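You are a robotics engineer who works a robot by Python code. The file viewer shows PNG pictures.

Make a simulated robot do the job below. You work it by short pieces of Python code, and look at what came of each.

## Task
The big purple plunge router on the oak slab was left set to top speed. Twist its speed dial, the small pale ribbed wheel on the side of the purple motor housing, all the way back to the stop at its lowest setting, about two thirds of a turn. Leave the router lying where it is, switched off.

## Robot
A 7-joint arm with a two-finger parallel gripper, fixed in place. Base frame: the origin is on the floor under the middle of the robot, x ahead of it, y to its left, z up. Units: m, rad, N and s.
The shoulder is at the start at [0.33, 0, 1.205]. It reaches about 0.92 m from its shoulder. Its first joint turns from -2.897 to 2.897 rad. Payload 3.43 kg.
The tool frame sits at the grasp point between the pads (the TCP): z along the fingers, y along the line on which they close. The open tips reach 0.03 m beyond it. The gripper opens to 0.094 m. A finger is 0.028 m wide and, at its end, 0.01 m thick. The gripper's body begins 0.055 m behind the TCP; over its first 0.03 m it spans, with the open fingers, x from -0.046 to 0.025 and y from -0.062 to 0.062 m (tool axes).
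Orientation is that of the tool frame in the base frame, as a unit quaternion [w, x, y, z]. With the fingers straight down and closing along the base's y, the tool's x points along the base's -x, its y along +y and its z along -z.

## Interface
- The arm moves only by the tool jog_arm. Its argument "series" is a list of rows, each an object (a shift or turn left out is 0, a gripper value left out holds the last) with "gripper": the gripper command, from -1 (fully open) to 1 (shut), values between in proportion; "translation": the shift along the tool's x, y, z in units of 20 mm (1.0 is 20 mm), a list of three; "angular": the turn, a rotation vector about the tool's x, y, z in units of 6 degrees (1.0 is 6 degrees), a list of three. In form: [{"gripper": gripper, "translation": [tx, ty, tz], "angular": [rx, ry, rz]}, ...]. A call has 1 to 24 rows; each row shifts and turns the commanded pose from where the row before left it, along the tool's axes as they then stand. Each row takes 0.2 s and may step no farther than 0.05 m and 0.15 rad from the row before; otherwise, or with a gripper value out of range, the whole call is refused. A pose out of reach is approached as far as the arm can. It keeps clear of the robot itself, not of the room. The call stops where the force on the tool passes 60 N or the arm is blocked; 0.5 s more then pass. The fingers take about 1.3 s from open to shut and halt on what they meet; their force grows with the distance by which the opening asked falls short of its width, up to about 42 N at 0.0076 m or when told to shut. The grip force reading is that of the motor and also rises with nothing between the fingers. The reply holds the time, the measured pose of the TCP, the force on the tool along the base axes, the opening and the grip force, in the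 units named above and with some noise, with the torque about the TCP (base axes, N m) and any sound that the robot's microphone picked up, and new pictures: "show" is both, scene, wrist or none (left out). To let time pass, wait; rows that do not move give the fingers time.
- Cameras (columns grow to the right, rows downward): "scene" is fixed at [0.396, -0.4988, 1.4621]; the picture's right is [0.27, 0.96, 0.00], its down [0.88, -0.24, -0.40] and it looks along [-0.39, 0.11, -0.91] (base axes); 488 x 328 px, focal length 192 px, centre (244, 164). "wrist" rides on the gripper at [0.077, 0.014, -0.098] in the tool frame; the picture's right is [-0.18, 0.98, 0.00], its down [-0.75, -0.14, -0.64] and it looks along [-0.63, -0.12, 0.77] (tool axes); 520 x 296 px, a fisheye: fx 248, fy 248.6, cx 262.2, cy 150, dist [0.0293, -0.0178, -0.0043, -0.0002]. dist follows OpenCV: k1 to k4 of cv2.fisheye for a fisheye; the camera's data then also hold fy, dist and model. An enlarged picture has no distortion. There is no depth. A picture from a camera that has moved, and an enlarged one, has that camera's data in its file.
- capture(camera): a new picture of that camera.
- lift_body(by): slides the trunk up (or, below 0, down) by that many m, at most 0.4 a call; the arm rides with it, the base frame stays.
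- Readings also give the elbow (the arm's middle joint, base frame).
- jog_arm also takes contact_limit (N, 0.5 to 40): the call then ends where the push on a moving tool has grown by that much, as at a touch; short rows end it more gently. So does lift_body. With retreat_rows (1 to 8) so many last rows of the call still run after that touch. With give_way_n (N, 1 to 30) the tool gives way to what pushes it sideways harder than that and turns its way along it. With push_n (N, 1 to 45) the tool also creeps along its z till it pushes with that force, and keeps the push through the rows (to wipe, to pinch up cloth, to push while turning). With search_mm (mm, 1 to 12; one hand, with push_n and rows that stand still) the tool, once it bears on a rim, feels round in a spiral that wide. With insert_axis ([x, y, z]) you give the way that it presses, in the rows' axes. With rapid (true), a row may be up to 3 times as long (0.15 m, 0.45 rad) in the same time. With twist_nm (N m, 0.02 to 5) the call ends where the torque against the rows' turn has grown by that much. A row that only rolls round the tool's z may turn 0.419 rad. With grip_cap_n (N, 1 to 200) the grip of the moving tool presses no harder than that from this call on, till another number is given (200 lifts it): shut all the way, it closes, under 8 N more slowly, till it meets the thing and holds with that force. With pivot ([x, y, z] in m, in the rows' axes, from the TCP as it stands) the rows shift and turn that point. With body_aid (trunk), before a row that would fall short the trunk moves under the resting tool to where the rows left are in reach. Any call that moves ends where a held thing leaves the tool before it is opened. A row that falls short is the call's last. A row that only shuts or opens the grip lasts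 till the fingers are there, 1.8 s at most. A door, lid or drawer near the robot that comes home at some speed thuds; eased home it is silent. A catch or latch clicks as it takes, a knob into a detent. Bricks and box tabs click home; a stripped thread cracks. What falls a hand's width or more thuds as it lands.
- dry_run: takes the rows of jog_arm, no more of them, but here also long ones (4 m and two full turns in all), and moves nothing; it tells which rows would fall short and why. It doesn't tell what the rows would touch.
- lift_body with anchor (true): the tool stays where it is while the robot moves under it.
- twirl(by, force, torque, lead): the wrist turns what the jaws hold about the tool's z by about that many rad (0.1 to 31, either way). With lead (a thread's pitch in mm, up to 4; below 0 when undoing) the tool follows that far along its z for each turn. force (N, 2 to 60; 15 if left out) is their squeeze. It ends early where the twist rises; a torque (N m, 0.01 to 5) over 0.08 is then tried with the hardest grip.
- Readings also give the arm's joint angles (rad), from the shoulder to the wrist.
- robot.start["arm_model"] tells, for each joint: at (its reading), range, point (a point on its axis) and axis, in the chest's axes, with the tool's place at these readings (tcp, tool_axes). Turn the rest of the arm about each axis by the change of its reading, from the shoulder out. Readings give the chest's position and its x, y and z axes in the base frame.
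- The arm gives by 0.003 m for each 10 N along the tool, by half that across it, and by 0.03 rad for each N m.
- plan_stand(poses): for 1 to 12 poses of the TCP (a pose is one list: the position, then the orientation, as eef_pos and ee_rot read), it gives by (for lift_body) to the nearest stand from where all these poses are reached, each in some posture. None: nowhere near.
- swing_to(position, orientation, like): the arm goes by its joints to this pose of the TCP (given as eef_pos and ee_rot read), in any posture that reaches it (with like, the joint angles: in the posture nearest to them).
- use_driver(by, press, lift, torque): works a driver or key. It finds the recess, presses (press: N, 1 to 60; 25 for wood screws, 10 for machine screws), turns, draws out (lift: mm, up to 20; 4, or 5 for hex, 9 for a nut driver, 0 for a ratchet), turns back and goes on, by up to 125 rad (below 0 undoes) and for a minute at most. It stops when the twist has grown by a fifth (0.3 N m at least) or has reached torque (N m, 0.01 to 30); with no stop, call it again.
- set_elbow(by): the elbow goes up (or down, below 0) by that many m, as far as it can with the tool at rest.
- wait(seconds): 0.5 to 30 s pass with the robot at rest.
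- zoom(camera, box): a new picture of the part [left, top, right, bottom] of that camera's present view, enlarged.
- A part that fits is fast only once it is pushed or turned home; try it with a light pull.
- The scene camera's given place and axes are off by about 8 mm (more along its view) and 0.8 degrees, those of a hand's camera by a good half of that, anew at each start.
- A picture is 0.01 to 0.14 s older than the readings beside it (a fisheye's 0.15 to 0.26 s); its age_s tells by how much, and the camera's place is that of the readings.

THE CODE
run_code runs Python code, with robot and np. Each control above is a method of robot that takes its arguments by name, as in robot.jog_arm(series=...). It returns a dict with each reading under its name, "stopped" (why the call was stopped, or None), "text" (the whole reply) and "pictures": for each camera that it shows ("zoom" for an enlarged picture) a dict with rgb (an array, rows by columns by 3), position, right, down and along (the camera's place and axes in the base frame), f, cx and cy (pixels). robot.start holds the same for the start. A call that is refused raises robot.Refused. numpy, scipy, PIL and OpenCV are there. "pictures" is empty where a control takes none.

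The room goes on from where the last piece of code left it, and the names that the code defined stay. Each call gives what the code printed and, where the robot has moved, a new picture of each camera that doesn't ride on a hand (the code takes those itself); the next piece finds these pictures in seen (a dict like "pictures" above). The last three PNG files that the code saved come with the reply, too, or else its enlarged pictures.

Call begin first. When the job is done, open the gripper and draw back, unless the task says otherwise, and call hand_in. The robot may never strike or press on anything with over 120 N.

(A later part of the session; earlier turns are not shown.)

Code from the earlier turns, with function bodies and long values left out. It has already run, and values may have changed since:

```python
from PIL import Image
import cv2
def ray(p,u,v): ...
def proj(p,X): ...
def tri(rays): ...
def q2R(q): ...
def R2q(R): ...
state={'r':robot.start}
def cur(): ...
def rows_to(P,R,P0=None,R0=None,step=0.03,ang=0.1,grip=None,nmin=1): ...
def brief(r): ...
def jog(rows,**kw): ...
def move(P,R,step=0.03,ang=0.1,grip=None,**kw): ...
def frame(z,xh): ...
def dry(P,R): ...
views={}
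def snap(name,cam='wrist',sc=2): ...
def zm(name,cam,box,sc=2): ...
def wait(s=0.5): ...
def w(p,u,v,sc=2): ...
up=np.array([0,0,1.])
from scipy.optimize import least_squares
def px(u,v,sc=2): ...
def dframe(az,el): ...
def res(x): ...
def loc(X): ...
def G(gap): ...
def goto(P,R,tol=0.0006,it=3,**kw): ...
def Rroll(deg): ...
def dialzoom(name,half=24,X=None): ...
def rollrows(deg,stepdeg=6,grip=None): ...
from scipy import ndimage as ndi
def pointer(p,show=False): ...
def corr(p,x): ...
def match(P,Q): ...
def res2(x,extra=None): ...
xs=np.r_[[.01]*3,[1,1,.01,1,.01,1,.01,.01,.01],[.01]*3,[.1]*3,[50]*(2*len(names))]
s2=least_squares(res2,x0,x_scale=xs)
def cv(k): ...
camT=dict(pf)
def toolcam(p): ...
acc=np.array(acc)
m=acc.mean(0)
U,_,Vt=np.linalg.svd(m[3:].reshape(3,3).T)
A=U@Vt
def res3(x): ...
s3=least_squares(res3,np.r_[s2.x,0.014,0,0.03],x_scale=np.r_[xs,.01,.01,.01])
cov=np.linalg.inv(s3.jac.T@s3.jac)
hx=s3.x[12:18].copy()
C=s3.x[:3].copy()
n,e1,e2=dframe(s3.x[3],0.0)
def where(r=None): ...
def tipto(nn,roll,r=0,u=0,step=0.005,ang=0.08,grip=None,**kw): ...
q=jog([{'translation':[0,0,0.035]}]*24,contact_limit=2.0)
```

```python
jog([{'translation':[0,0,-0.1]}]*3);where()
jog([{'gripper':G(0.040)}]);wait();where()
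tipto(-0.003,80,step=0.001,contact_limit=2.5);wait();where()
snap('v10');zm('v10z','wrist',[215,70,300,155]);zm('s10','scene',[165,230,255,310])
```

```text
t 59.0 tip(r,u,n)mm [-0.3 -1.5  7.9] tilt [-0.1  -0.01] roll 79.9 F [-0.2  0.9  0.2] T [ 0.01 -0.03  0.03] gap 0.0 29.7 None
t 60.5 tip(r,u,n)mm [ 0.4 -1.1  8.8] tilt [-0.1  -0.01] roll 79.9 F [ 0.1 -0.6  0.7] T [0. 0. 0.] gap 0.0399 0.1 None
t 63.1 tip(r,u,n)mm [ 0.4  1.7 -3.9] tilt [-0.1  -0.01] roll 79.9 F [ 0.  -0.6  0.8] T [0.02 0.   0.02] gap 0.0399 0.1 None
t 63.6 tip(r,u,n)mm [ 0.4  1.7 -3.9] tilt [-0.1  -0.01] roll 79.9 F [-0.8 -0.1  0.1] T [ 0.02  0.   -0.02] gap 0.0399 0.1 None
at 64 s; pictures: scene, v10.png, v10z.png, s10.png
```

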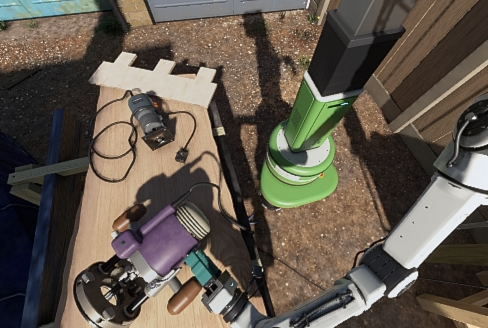

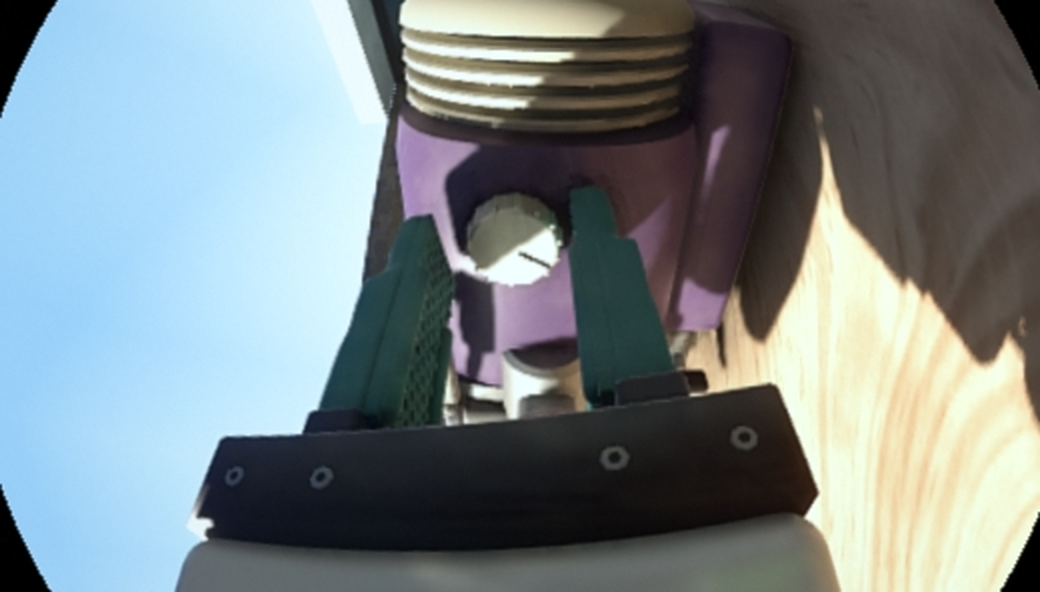

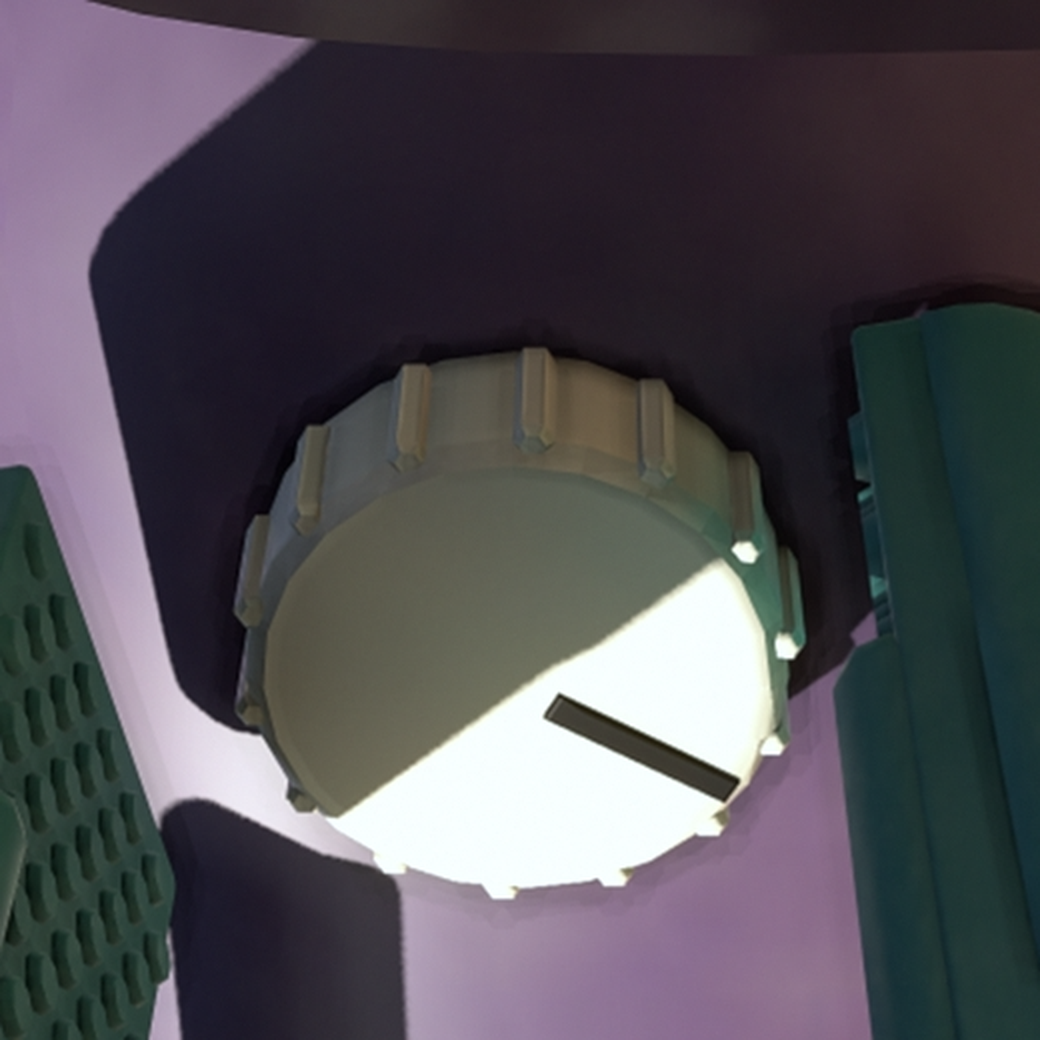

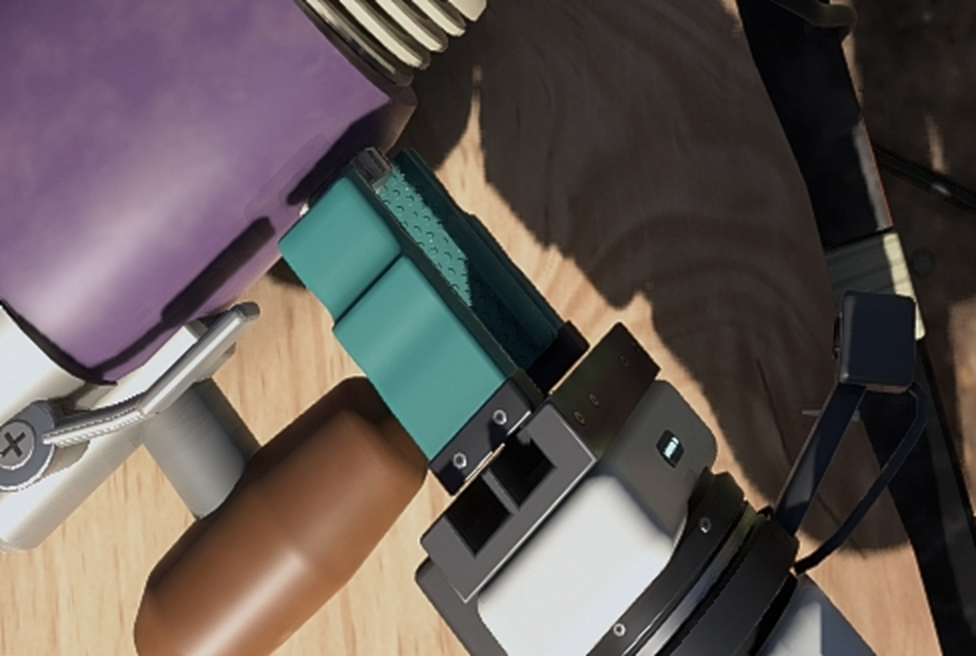

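```python
def nudge(r=0,u=0,nn=0,k=3,**kw):
    R=cur()[1];t=R.T@(e2*r+e1*u+n*nn)/1000/k/0.02
    q=jog([{'translation':[float(x) for x in t]}]*k,**kw);where();return q
def flat(name,half=42):
    p=corr(dialzoom(name+'_z',half),hx)
    N=500;sc=0.05/N
    g=(np.arange(N)-N/2)*sc
    X=C+0.001*n+g[None,:,None]*e2-g[:,None,None]*e1
    uv=proj(p,X.reshape(-1,3)).reshape(N,N,2).astype(np.float32)
    im=cv2.remap(p['rgb'],uv[...,0],uv[...,1],cv2.INTER_CUBIC)
    im=(255*(im/255.)**0.7).astype(np.uint8);views[name+'_flat']=im.copy()
    cv2.circle(im,(N//2,N//2),140,(255,0,0),1);cv2.drawMarker(im,(N//2,N//2),(255,0,0),cv2.MARKER_CROSS,14,1)
    for d in range(0,360,30):
        cv2.putText(im,str(d),(int(N/2-14+200*np.sin(np.radians(d))),int(N/2+5-200*np.cos(np.radians(d)))),0,0.5,(255,255,0),1)
    # pointer angle
    gi=views[name+'_flat'].astype(float).mean(2);bh=cv2.morphologyEx(gi.astype(np.uint8),cv2.MORPH_BLACKHAT,np.ones((31,31),np.uint8)).astype(float)
    yy,xx=np.mgrid[:N,:N];bh[np.hypot(xx-N/2,yy-N/2)>112]=0
    m=bh>0.45*bh.max();l,k=ndi.label(m);j=np.argmax(ndi.sum(m,l,range(1,k+1)))+1
    ys,xs_=np.nonzero(l==j);Q=np.stack([xs_-N/2,N/2-ys],1);mu=Q.mean(0);ev,V=np.linalg.eigh(np.cov((Q-mu).T));t=V[:,1]*np.sign(V[:,1]@mu)
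    ang=np.degrees(np.arctan2(t[0],t[1]))%360;inner=mu-t*np.sqrt(12*ev[1])/2
    print(name,'pointer %.1f deg clockwise from up'%ang,'centre mm',((inner-t*20)*sc*1000).round(1))
    Image.fromarray(im).save(name+'.png');return ang
nudge(u=-1.2,nn=-2.6,contact_limit=3);wait();where()
flat('f0')
jog(rollrows(-45,3),contact_limit=3);where();wait();where()
flat('f1');zm('s11','scene',[165,230,255,310])
```

```text
t 64.6 tip(r,u,n)mm [ 0.1 -1.1 -6.7] tilt [-0.1  -0.01] roll 79.9 F [ 0.   0.  -0.1] T [ 0.01  0.01 -0.  ] gap 0.0399 0.1 None
t 65.1 tip(r,u,n)mm [ 0.1 -0.9 -6.7] tilt [-0.1  -0.01] roll 79.9 F [ 0.3  0.6 -0.2] T [ 0.01 -0.03  0.  ] gap 0.0399 0.0 None
f0 pointer 210.0 deg clockwise from up centre mm [1.4 0.5]
t 68.5 tip(r,u,n)mm [ 0.7  1.  -6.9] tilt [ 0.41 -0.28] roll 35.1 F [0.9 2.4 0.9] T [-0.07  0.04 -0.11] gap 0.0401 0.7 None
t 69.0 tip(r,u,n)mm [ 0.6  1.  -6.8] tilt [ 0.3  -0.31] roll 35.3 F [ 1.4  1.4 -0.8] T [-0.03  0.05 -0.05] gap 0.0399 0.0 None
f1 pointer 210.1 deg clockwise from up centre mm [-0.7 -1. ]
at 69 s; pictures: scene, f1_z.png, f1.png, s11.png
```

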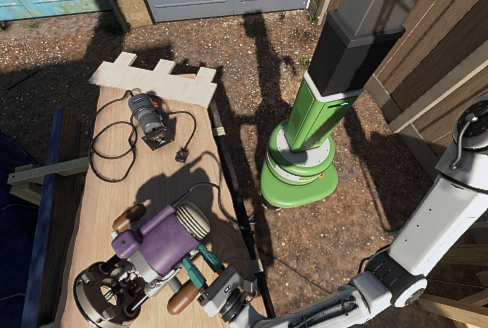

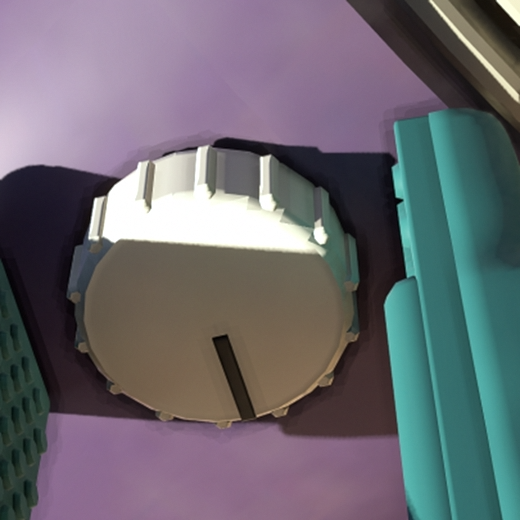

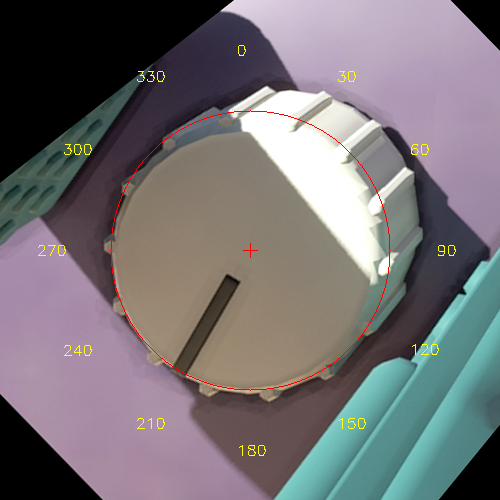

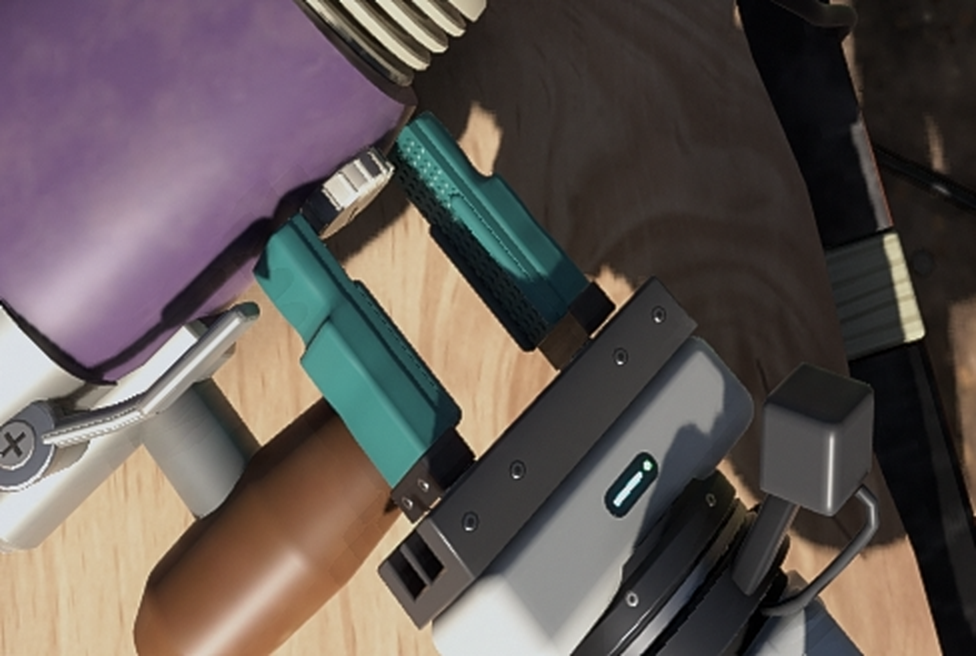

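```python
jog(rollrows(50,4,grip=G(0.038)),contact_limit=3);where();wait();where()
jog([{'gripper':1.0}],grip_cap_n=12);where();wait(1.0);where()
q=jog(rollrows(-12,1.5),twist_nm=0.2);where();print(q['text'][-300:]);wait();where()
flat('f2')
```

```text
t 72.3 tip(r,u,n)mm [ 0.2  0.8 -7.2] tilt [0.17 0.12] roll 85.2 F [0.7 0.4 0.5] T [0.02 0.   0.01] gap 0.038 0.0 None
t 72.9 tip(r,u,n)mm [-0.8  1.  -7.7] tilt [0.17 0.12] roll 85.2 F [-0.1  0.5 -0. ] T [-0.01  0.    0.02] gap 0.038 0.1 None
t 74.8 tip(r,u,n)mm [ 1.3 -1.  -7.5] tilt [ 0.29 -0.27] roll 85.0 F [ 1.2 -4.2  0.5] T [-0.2   0.03 -0.04] gap 0.0274 12.8 None
t 75.8 tip(r,u,n)mm [ 1.3 -0.6 -8. ] tilt [ 0.26 -0.42] roll 85.1 F [ 1.2 -5.2 -1.3] T [-0.22  0.04  0.02] gap 0.0274 12.6 None
t 76.9 tip(r,u,n)mm [ 0.7 -1.  -7.6] tilt [ 0.05 -0.29] roll 83.6 F [ 1.3 -0.2 -0.4] T [-0.06 -0.01  0.02] gap 0.0276 13.2 stopped in row 3: the torque grew by the amount asked; the commanded pose is now the measured one
 the tool's z of: [0.349, -6.283]
trunk travel left (down, up): [-0.4, 0.21]
chest position: [0.3294, 0.0003, 1.2046]
chest axes: [[1.0, 0.0001, -0.0002], [-0.0001, 1.0, 0.0002], [0.0002, -0.0002, 1.0]]
stopped in row 3: the torque grew by the amount asked; the commanded pose is now the measured one
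t 77.4 tip(r,u,n)mm [ 0.7 -1.1 -7.6] tilt [ 0.05 -0.29] roll 83.6 F [ 0.2 -0.2 -1.2] T [-0.01  0.02  0.02] gap 0.0276 13.8 None
f2 pointer 211.3 deg clockwise from up centre mm [-0.7 -0.9]
at 77 s; pictures: scene, f2_z.png, f2.png
```

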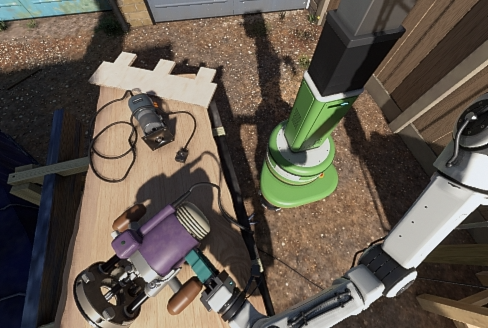

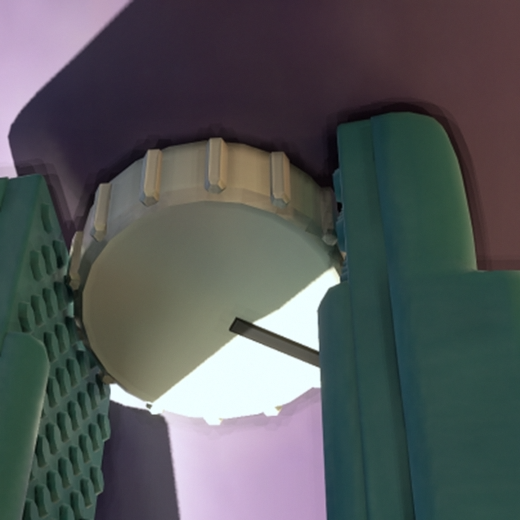

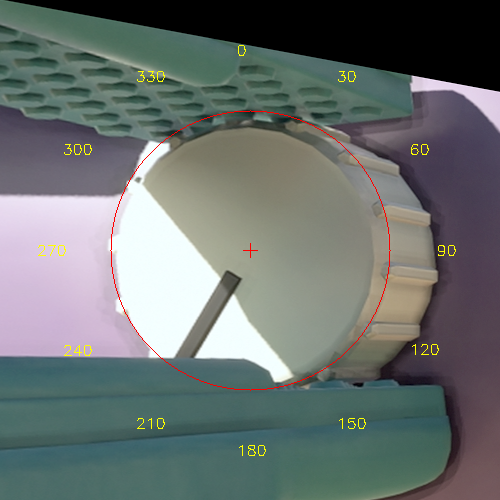

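```python
q=jog(rollrows(7,1.0),twist_nm=0.2);where();print(q['text'][-200:]);q=wait();where()
flat('f3')
```

```text
t 79.0 tip(r,u,n)mm [ 0.8 -1.1 -7.6] tilt [ 0.09 -0.51] roll 90.1 F [ 2.4  0.3 -2.1] T [ 0.03 -0.09  0.02] gap 0.0276 13.1 None
he tool's z of: [0.175, -6.283]
trunk travel left (down, up): [-0.4, 0.21]
chest position: [0.3293, 0.0005, 1.2045]
chest axes: [[1.0, 0.0001, -0.0001], [-0.0001, 1.0, 0.0001], [0.0001, -0.0001, 1.0]]
t 79.5 tip(r,u,n)mm [ 0.8 -1.1 -7.6] tilt [ 0.09 -0.46] roll 90.3 F [ 2.5 -0.1 -0.6] T [ 0.01 -0.01  0.  ] gap 0.0275 13.0 None
f3 pointer 217.8 deg clockwise from up centre mm [-0.1  0.6]
at 80 s; pictures: scene, f3_z.png, f3.png
```

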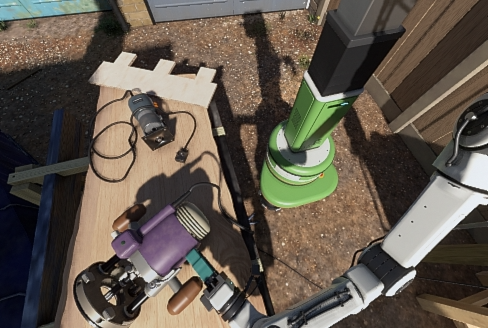

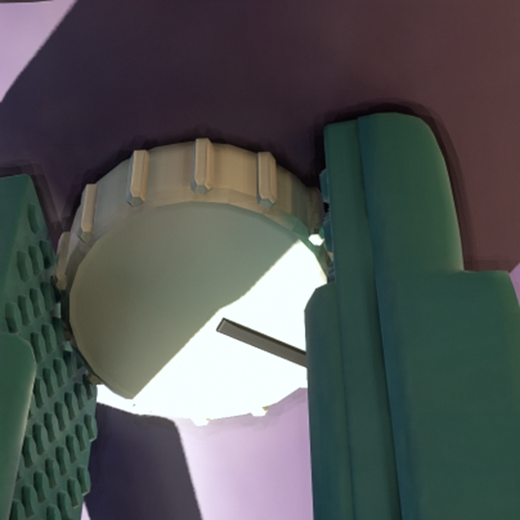

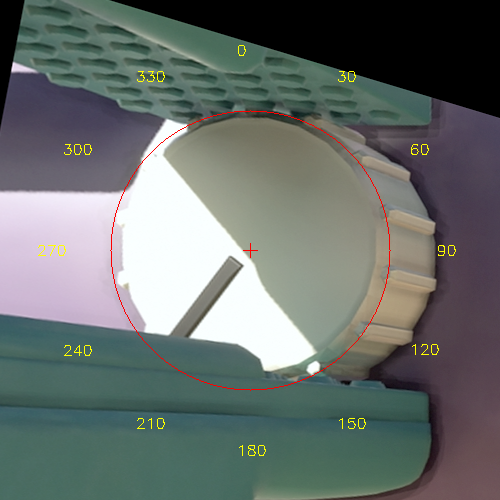

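```python
def rollnow():
    R=cur()[1];return np.degrees(np.arctan2(R[:,0]@e2,R[:,0]@e1))
def tipnow():
    P,R=cur();return loc(P+R[:,2]*0.03)*1000
def stroke(name,lo=48,hi=88,step=2.5,tw=0.2):
    jog([{'gripper':G(0.038)}]);wait();where()
    q=jog(rollrows(lo-rollnow(),4),contact_limit=4);where()
    if q['stopped']:return q
    wait();t=tipnow();e=np.array([0.2,-0.3,-7.0])-t
    if np.abs(e).max()>1.5:
        nudge(*(0.6*e),contact_limit=4)
    a0=flat(name+'a')
    jog([{'gripper':1.0}],grip_cap_n=12);wait(0.6);where()
    r0=rollnow()
    q=jog(rollrows(hi-r0,step),twist_nm=tw);where()
    for k in q:
        if 'sound' in k:print(k,q[k])
    wait();where();print('rolled %.1f'%(rollnow()-r0))
    flat(name+'b');return q
q=stroke('k1')
```

```text
t 81.8 tip(r,u,n)mm [-1.  -0.9 -7.3] tilt [ 0.09 -0.46] roll 90.3 F [0.1 0.5 0.6] T [0.   0.02 0.01] gap 0.0377 0.1 None
t 84.4 tip(r,u,n)mm [ 1.4 -1.5 -7.1] tilt [-0.02 -0.29] roll 48.1 F [-0.4 -0.9 -0.7] T [ 0.01  0.01 -0.02] gap 0.0377 0.1 None
k1a pointer 217.5 deg clockwise from up centre mm [-0.5 -0. ]
t 86.9 tip(r,u,n)mm [-1.3 -0.8 -8.4] tilt [-0.16 -0.23] roll 48.1 F [-4.8  3.4 -0.8] T [ 0.03  0.   -0.01] gap 0.0276 11.8 None
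t 90.5 tip(r,u,n)mm [-1.2 -0.5 -8.4] tilt [ 0.02 -0.18] roll 87.9 F [-5.5  3.1 -1.2] T [0.17 0.23 0.03] gap 0.0276 11.8 None
t 91.0 tip(r,u,n)mm [-1.2 -0.5 -8.4] tilt [-0.05 -0.31] roll 88.1 F [-4.4  2.7 -1.5] T [0.16 0.2  0.02] gap 0.0276 13.0 None
rolled 40.0
k1b pointer 256.3 deg clockwise from up centre mm [ 0.5 -0.3]
at 91 s; pictures: scene, k1a.png, k1b_z.png, k1b.png
```

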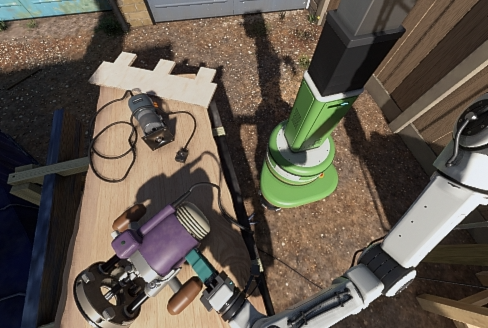

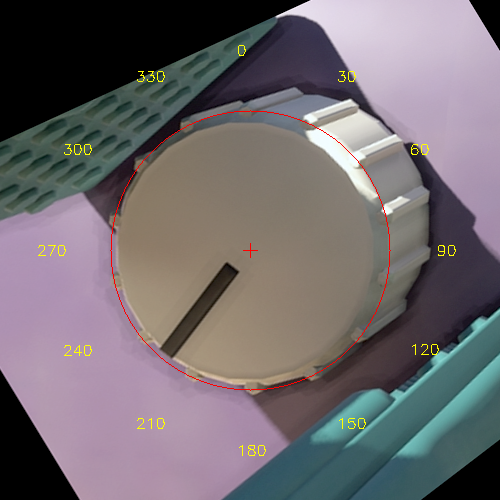

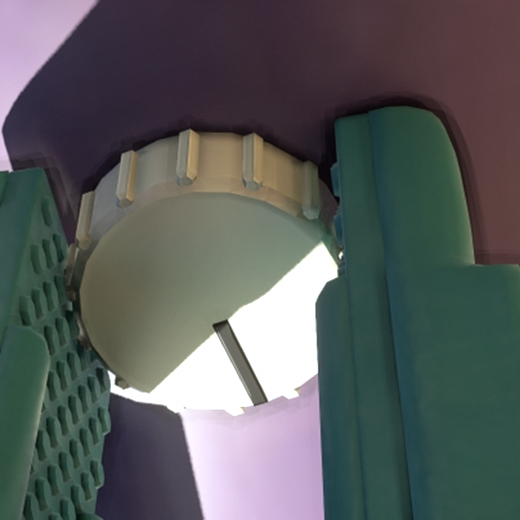

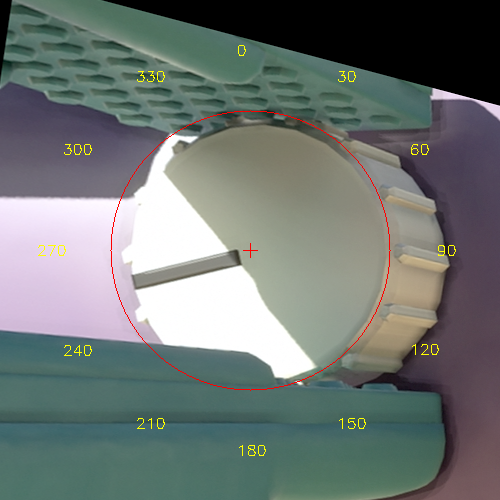

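```python
for k in('k2','k3'):
    q=stroke(k)
    if q['stopped']:break
zm('s12','scene',[100,180,240,320])
```

```text
t 92.7 tip(r,u,n)mm [-1.5 -0.7 -8.5] tilt [-0.16 -0.12] roll 88.0 F [-0.3  0.   0.2] T [ 0.02 -0.01  0.01] gap 0.0382 0.1 None
t 95.2 tip(r,u,n)mm [ 1.  -0.4 -8.2] tilt [ 0.18 -0.58] roll 47.7 F [-0.  -0.4  0.7] T [-0.03  0.01  0.02] gap 0.0382 0.1 None
k2a pointer 256.9 deg clockwise from up centre mm [ 0.1 -1.1]
t 97.8 tip(r,u,n)mm [-0.1  0.3 -8.5] tilt [ 0.08 -0.32] roll 47.9 F [-2.1  3.8  1. ] T [ 0.01 -0.03 -0.02] gap 0.0276 12.5 None
t 101.5 tip(r,u,n)mm [ 0.1  0.2 -8.5] tilt [ 0.13 -0.05] roll 87.5 F [-2.7  1.6 -2. ] T [ 0.17  0.01 -0.01] gap 0.0276 12.7 None
t 102.0 tip(r,u,n)mm [-0.   0.2 -8.5] tilt [-0.05 -0.15] roll 87.8 F [-3.6  2.1 -1.5] T [ 0.15 -0.02 -0.01] gap 0.0276 12.2 None
rolled 40.0
k2b pointer 295.9 deg clockwise from up centre mm [0.6 0.4]
t 103.7 tip(r,u,n)mm [ 0.8 -0.8 -8.3] tilt [-0.05 -0.01] roll 87.9 F [ 0.7 -0.2  0.7] T [ 0.01 -0.02 -0.  ] gap 0.0378 0.1 None
t 106.2 tip(r,u,n)mm [-0.5 -2.2 -7.8] tilt [ 0.24 -0.58] roll 48.1 F [ 0.2  0.2 -0.1] T [ 0.03 -0.01  0.03] gap 0.0378 0.0 None
t 107.6 tip(r,u,n)mm [ 0.3 -1.3 -6.3] tilt [ 0.39 -0.64] roll 48.1 F [ 0.2 -0.3 -1. ] T [-0.02  0.02 -0.  ] gap 0.0378 0.0 None
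k3a pointer 298.3 deg clockwise from up centre mm [0.2 0.2]
t 109.6 tip(r,u,n)mm [ 0.2  0.1 -6.1] tilt [ 0.34 -0.51] roll 48.2 F [-0.8  1.7 -1.1] T [ 0.01 -0.01  0.  ] gap 0.0279 9.3 None
t 113.1 tip(r,u,n)mm [ 0.4  0.  -6.5] tilt [ 0.03 -0.38] roll 87.6 F [-3.1 -0.3  2.6] T [-0.04  0.12  0.03] gap 0.0279 9.4 None
t 113.6 tip(r,u,n)mm [ 0.3  0.  -6.5] tilt [ 0.03 -0.38] roll 87.6 F [-3.6 -0.4  2.2] T [ 0.03  0.11 -0.04] gap 0.0279 9.1 None
rolled 39.4
k3b pointer 339.1 deg clockwise from up centre mm [-1.  -0.3]
at 114 s; pictures: scene, k3b_z.png, k3b.png, s12.png
```

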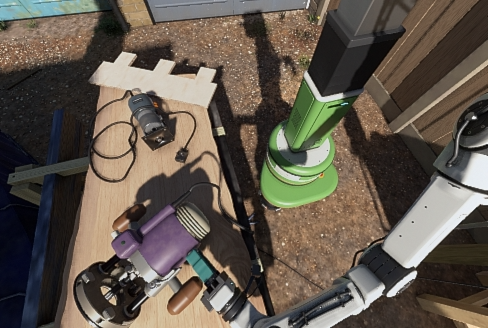

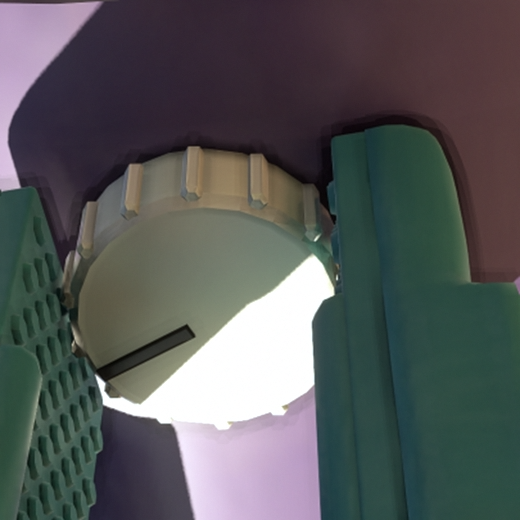

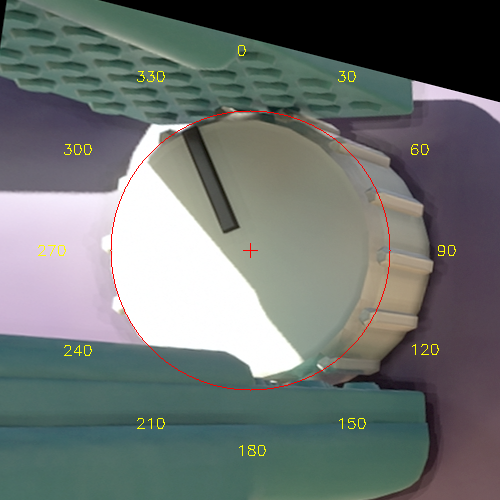

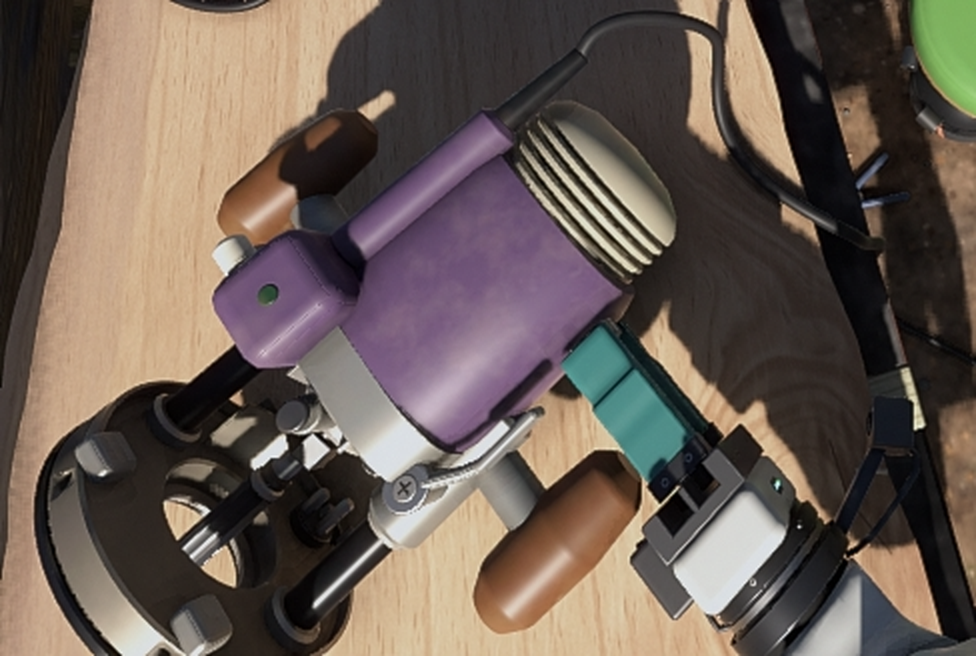

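```python
for k in('k4','k5'):
    q=stroke(k)
    if q['stopped']:break
if not q['stopped']:
    q=stroke('k6',step=1.7)
```

```text
t 115.0 tip(r,u,n)mm [ 0.1 -1.4 -5.8] tilt [-0.05 -0.28] roll 87.8 F [-0.4  0.7 -0.2] T [0.   0.01 0.  ] gap 0.0377 0.0 None
t 117.5 tip(r,u,n)mm [ 1.2 -0.1 -7.4] tilt [ 0.44 -0.77] roll 48.1 F [-0.2  0.  -0.5] T [-0.07  0.02 -0.03] gap 0.0377 0.0 None
k4a pointer 337.2 deg clockwise from up centre mm [ 0.6 -0.7]
t 120.0 tip(r,u,n)mm [-0.5  0.3 -8.4] tilt [ 0.06 -0.5 ] roll 48.2 F [-3.9  1.5 -0.7] T [0.06 0.05 0.01] gap 0.0279 7.9 None
t 123.5 tip(r,u,n)mm [-0.1  0.5 -8.4] tilt [-0.22 -0.72] roll 87.7 F [-2.9 -0.3  2.5] T [ 0.    0.14 -0.01] gap 0.028 7.8 None
t 124.0 tip(r,u,n)mm [-0.2  0.5 -8.4] tilt [-0.26 -0.65] roll 87.7 F [-2.4  0.   2.8] T [ 0.03  0.06 -0.02] gap 0.028 7.9 None
rolled 39.6
k4b pointer 15.4 deg clockwise from up centre mm [-0.9  0.4]
t 125.4 tip(r,u,n)mm [ 1.4  0.2 -7.7] tilt [ 0.14 -0.66] roll 87.9 F [-0.2  0.6 -0.3] T [0.02 0.   0.01] gap 0.0379 0.1 None
t 127.9 tip(r,u,n)mm [ 2.   0.1 -6.6] tilt [ 0.4  -0.37] roll 48.2 F [0.4 0.9 0.6] T [-0.    0.02 -0.01] gap 0.0379 0.1 None
t 129.1 tip(r,u,n)mm [ 0.4 -0.4 -7.9] tilt [ 0.34 -0.32] roll 48.2 F [-0.4 -0.2 -0.1] T [0.   0.02 0.04] gap 0.0379 0.1 None
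k5a pointer 15.2 deg clockwise from up centre mm [ 0.6 -1.2]
t 131.1 tip(r,u,n)mm [-0.  -0.  -7.6] tilt [ 0.26 -0.31] roll 48.2 F [-3.7  1.5  1.3] T [-0.01  0.03  0.04] gap 0.0272 12.6 None
t 134.8 tip(r,u,n)mm [-0.  -1.1 -6.4] tilt [ 0.03 -0.41] roll 88.0 F [0.4 1.8 0.1] T [0.01 0.01 0.03] gap 0.0272 12.0 None
t 135.3 tip(r,u,n)mm [-0.  -1.1 -6.4] tilt [ 0.03 -0.41] roll 88.0 F [ 0.6  2.4 -0. ] T [ 0.01  0.01 -0.  ] gap 0.0272 13.2 None
rolled 39.8
k5b pointer 54.4 deg clockwise from up centre mm [-0.5 -1.2]
t 136.5 tip(r,u,n)mm [-0.2 -1.4 -6.3] tilt [ 0.03 -0.41] roll 88.0 F [0.5 0.1 0.6] T [0.01 0.02 0.04] gap 0.0385 0.0 None
t 139.0 tip(r,u,n)mm [-0.4  0.4 -7.6] tilt [ 0.42 -0.81] roll 47.9 F [-0.5  0.2 -0.2] T [-0.01  0.01  0.  ] gap 0.0385 0.0 None
k6a pointer 54.6 deg clockwise from up centre mm [ 1.1 -0.7]
t 141.5 tip(r,u,n)mm [ 1.   0.4 -7.4] tilt [ 0.2  -0.73] roll 47.8 F [ 1.5 -0.2 -0.5] T [0.03 0.01 0.03] gap 0.0281 11.0 None
t 146.5 tip(r,u,n)mm [ 0.7  0.5 -7.7] tilt [-0.01 -0.08] roll 83.7 F [0.4 0.6 0.5] T [ 0.31 -0.01  0.01] gap 0.0276 12.1 stopped in row 23: the torque grew by the amount asked; the commanded pose is now the measured one
t 147.1 tip(r,u,n)mm [ 0.7  0.4 -7.7] tilt [-0.07 -0.21] roll 84.0 F [0.2 1.3 0.5] T [ 0.11  0.   -0.02] gap 0.0276 10.9 None
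rolled 36.1
k6b pointer 88.9 deg clockwise from up centre mm [-0.5  0.8]
at 147 s; pictures: scene, k6a.png, k6b_z.png, k6b.png
```

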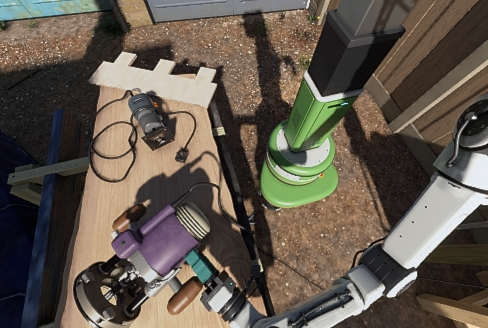

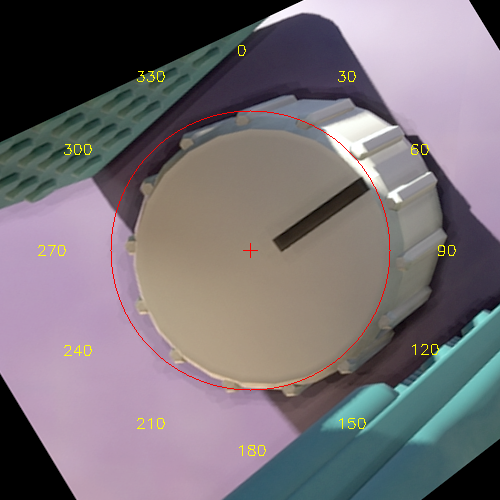

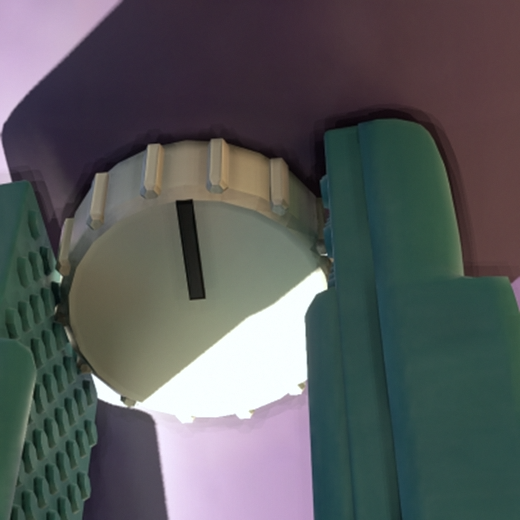

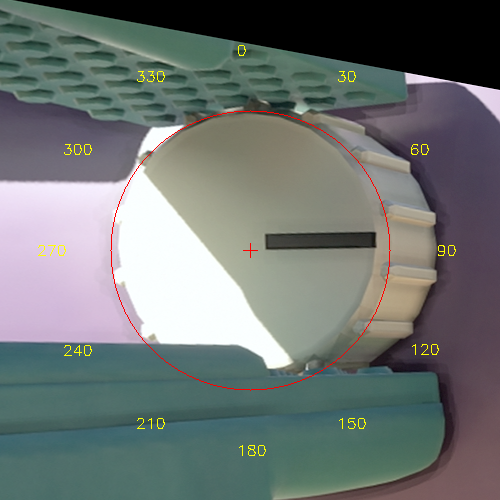

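```python
q=stroke('k7',lo=62,hi=70,step=0.6,tw=0.15)
```

```text
t 148.2 tip(r,u,n)mm [-0.2 -1.4 -8.6] tilt [-0.07 -0.21] roll 84.0 F [-0.4  0.3  0.3] T [0.02 0.01 0.03] gap 0.0379 0.2 None
t 149.7 tip(r,u,n)mm [ 0.1 -1.7 -8.5] tilt [ 0.08 -0.31] roll 61.8 F [-0.6  0.2 -0.7] T [-0.01  0.    0.03] gap 0.0379 0.1 None
k7a pointer 89.1 deg clockwise from up centre mm [ 0.9 -1.7]
t 152.2 tip(r,u,n)mm [ 0.3 -0.  -6.5] tilt [ 0.18 -0.14] roll 61.9 F [ 0.3  2.9 -0.4] T [ 0.06  0.01 -0.  ] gap 0.0279 8.4 None
t 156.7 tip(r,u,n)mm [-0.2 -0.2 -6.5] tilt [-0.24 -0.16] roll 69.6 F [-0.4  1.5  0.3] T [ 0.02 -0.01  0.14] gap 0.028 8.7 None
t 157.2 tip(r,u,n)mm [-0.3 -0.2 -6.5] tilt [-0.13 -0.11] roll 69.7 F [0.9 1.7 0.3] T [ 0.02 -0.05  0.1 ] gap 0.028 8.7 None
rolled 7.8
k7b pointer 90.3 deg clockwise from up centre mm [ 0.5 -0.3]
at 157 s; pictures: scene, k7a.png, k7b_z.png, k7b.png
```

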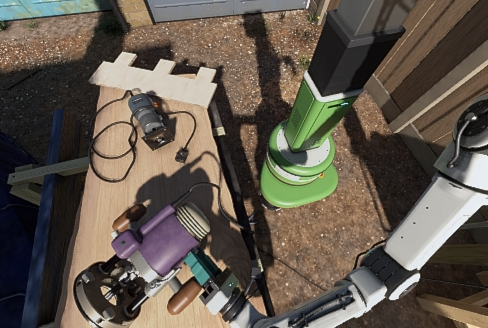

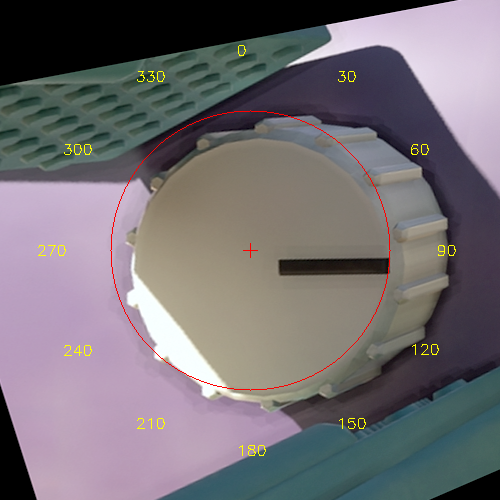

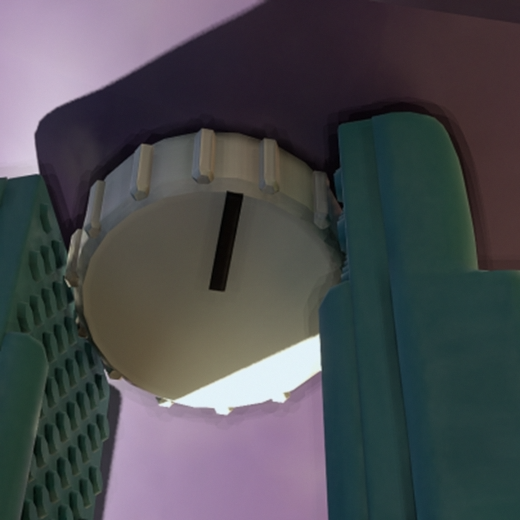

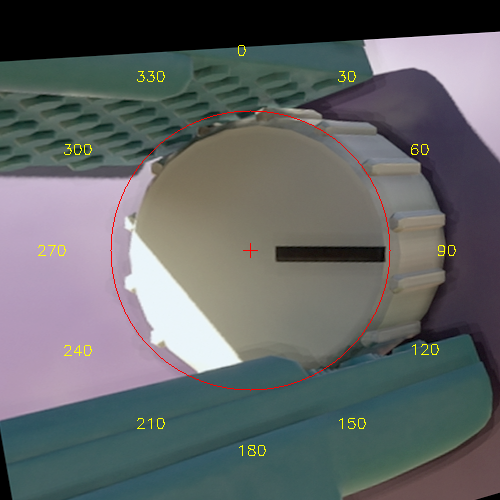

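```python
jog([{'gripper':G(0.040)}]);wait();where()
nudge(nn=20,k=8,contact_limit=4);wait();flat('e1')
q=nudge(nn=100,k=20,contact_limit=4);wait();where()
if not q['stopped']:
    tipto(0.11,0,u=0.012,step=0.01);wait();where()
    flat('e2',24)
```

```text
t 158.5 tip(r,u,n)mm [ 1.1 -0.  -6.5] tilt [-0.13 -0.11] roll 69.7 F [ 0.2  0.  -0.5] T [ 0.01  0.   -0.  ] gap 0.0398 0.1 None
t 160.6 tip(r,u,n)mm [-0.3  0.1 14.4] tilt [-0.13 -0.11] roll 69.7 F [0.4 0.9 0.2] T [-0.01 -0.04  0.03] gap 0.0398 0.0 None
e1 pointer 90.1 deg clockwise from up centre mm [ 0.  -1.4]
t 165.5 tip(r,u,n)mm [  0.7   1.  112.4] tilt [-0.13 -0.11] roll 69.7 F [0.5 0.6 0.1] T [-0.01 -0.02 -0.03] gap 0.0398 0.0 None
t 166.1 tip(r,u,n)mm [  0.7   0.9 112.1] tilt [-0.13 -0.11] roll 69.7 F [-0.5 -0.2 -0.1] T [ 0.02 -0.02  0.01] gap 0.0398 0.1 None
t 169.6 tip(r,u,n)mm [ -0.9  11.2 111.6] tilt [ 0.35 -0.14] roll 0.1 F [-0.3 -0.3 -0.6] T [ 0.   -0.03  0.04] gap 0.0398 0.0 None
t 170.1 tip(r,u,n)mm [ -1.   11.1 111.6] tilt [ 0.27 -0.12] roll 0.2 F [ 0.7  0.1 -0.4] T [ 0.01  0.   -0.04] gap 0.0398 0.1 None
e2 pointer 90.2 deg clockwise from up centre mm [ 0.9 -0.1]
at 170 s; pictures: scene, e1.png, e2_z.png, e2.png
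```

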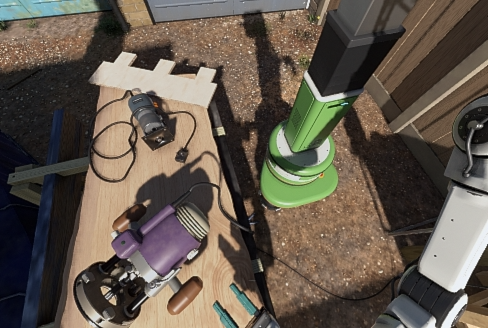

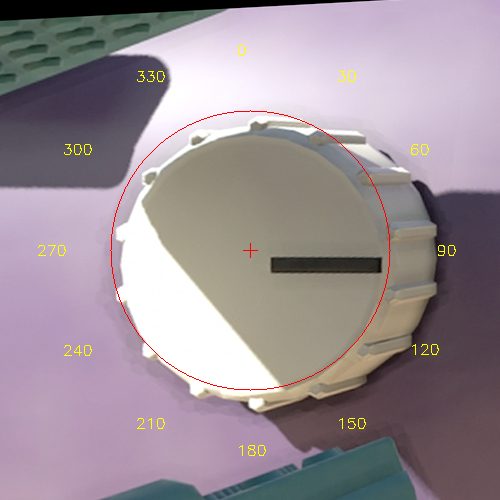

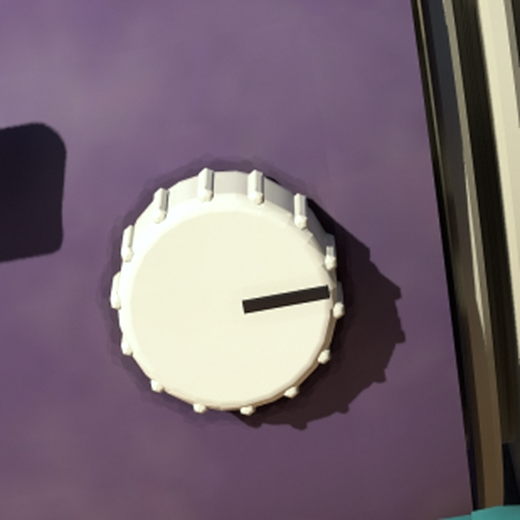

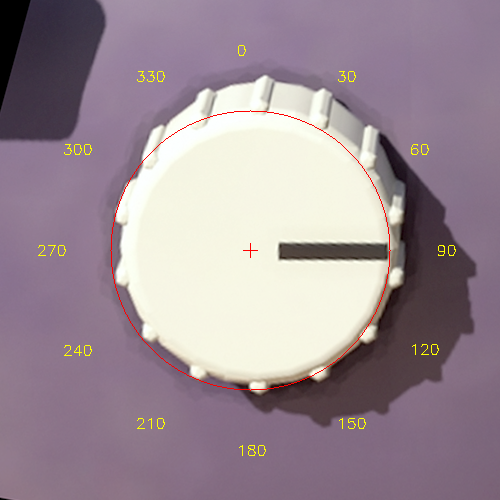

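```python
move(C+n*0.17+up*0.15,Rroll(0),step=0.015,grip=-1.0);brief(wait(1.5))
snap('end_w');p=zm('end_s','scene',[100,180,240,320]);
A_=np.array(Image.open('z2.png').convert('RGB')).astype(float);B_=np.array(Image.open('end_s.png').convert('RGB')).astype(float)
sl=(slice(230,640),slice(40,470))
print('shift px',cv2.phaseCorrelate(A_[sl].mean(2),B_[sl].mean(2)))
```

```text
{'stopped': None, 'time': 172.5, 'eef_pos': [0.5177, -0.5403, 1.0864], 'ee_rot': [0.684, 0.181, -0.683, 0.18], 'ft_force': [0.6, 0.0, -0.2], 'torque': [0.0, 0.03, 0.04], 'finger_gap': 0.0937, 'gripper_force': 0.0, 'joint angles': [0.241, 0.995, 1.035, 1.592, 0.853, 1.159, 1.068], 'elbow': [0.6357, -0.107, 1.0202]}
{'stopped': None, 'time': 174.0, 'eef_pos': [0.5177, -0.5404, 1.0861], 'ee_rot': [0.684, 0.181, -0.683, 0.18], 'ft_force': [-0.9, 0.5, -0.8], 'torque': [0.0, 0.0, -0.02], 'finger_gap': 0.0937, 'gripper_force': 0.0, 'joint angles': [0.241, 0.995, 1.035, 1.592, 0.853, 1.159, 1.07], 'elbow': [0.6357, -0.107, 1.0202]}
shift px ((0.1724187334053795, -0.049384900796866305), 0.9973692203544356)
at 174 s; pictures: scene, end_w.png, end_s.png
```

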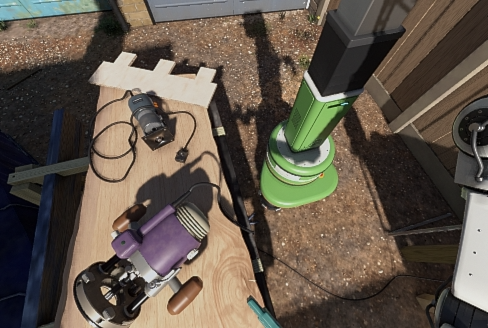

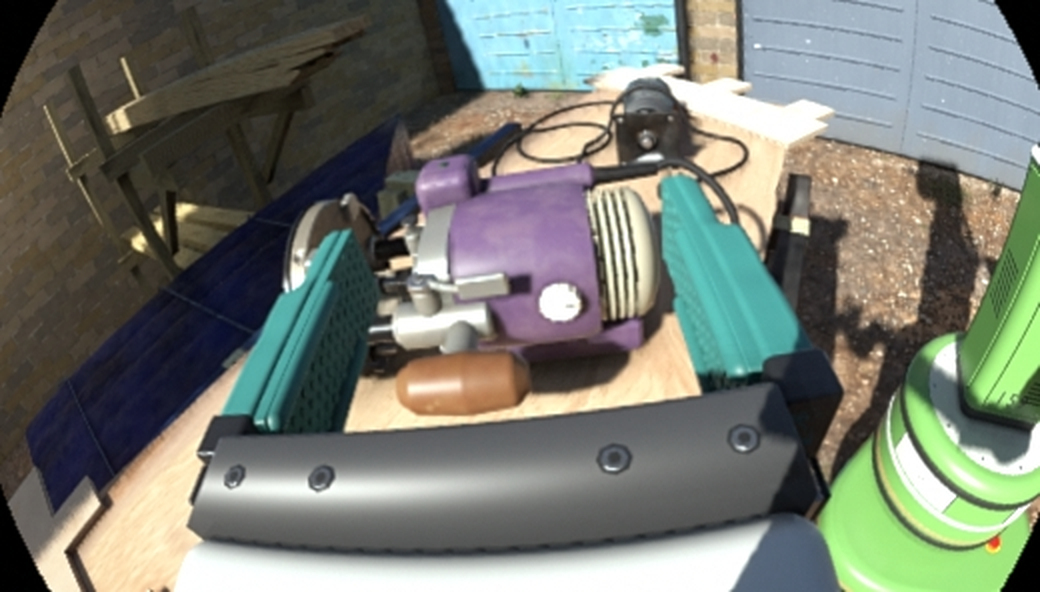

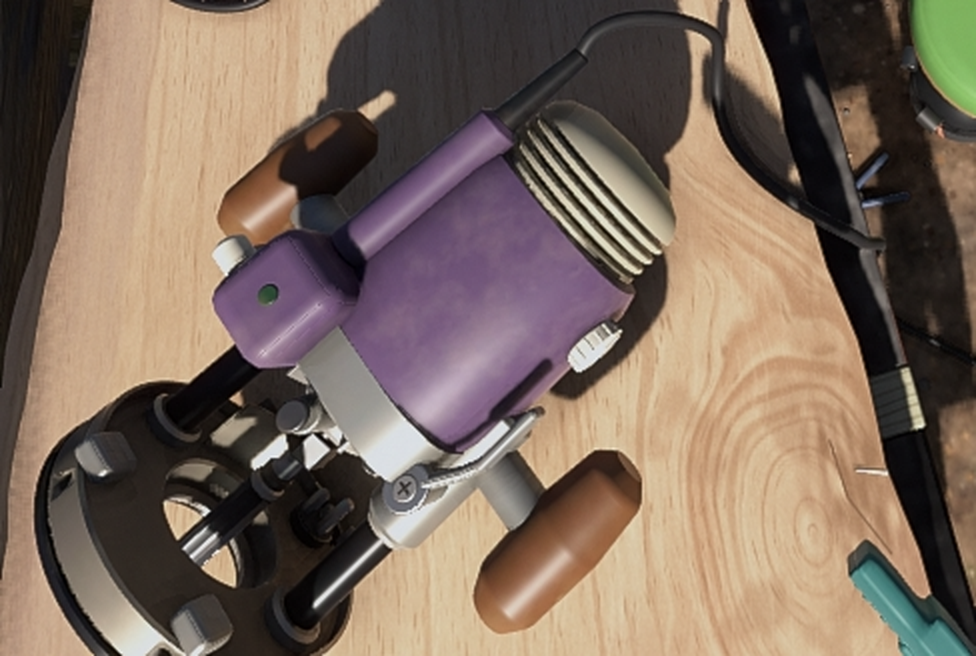

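Request:
hand_in()

```text
Handed in.
```

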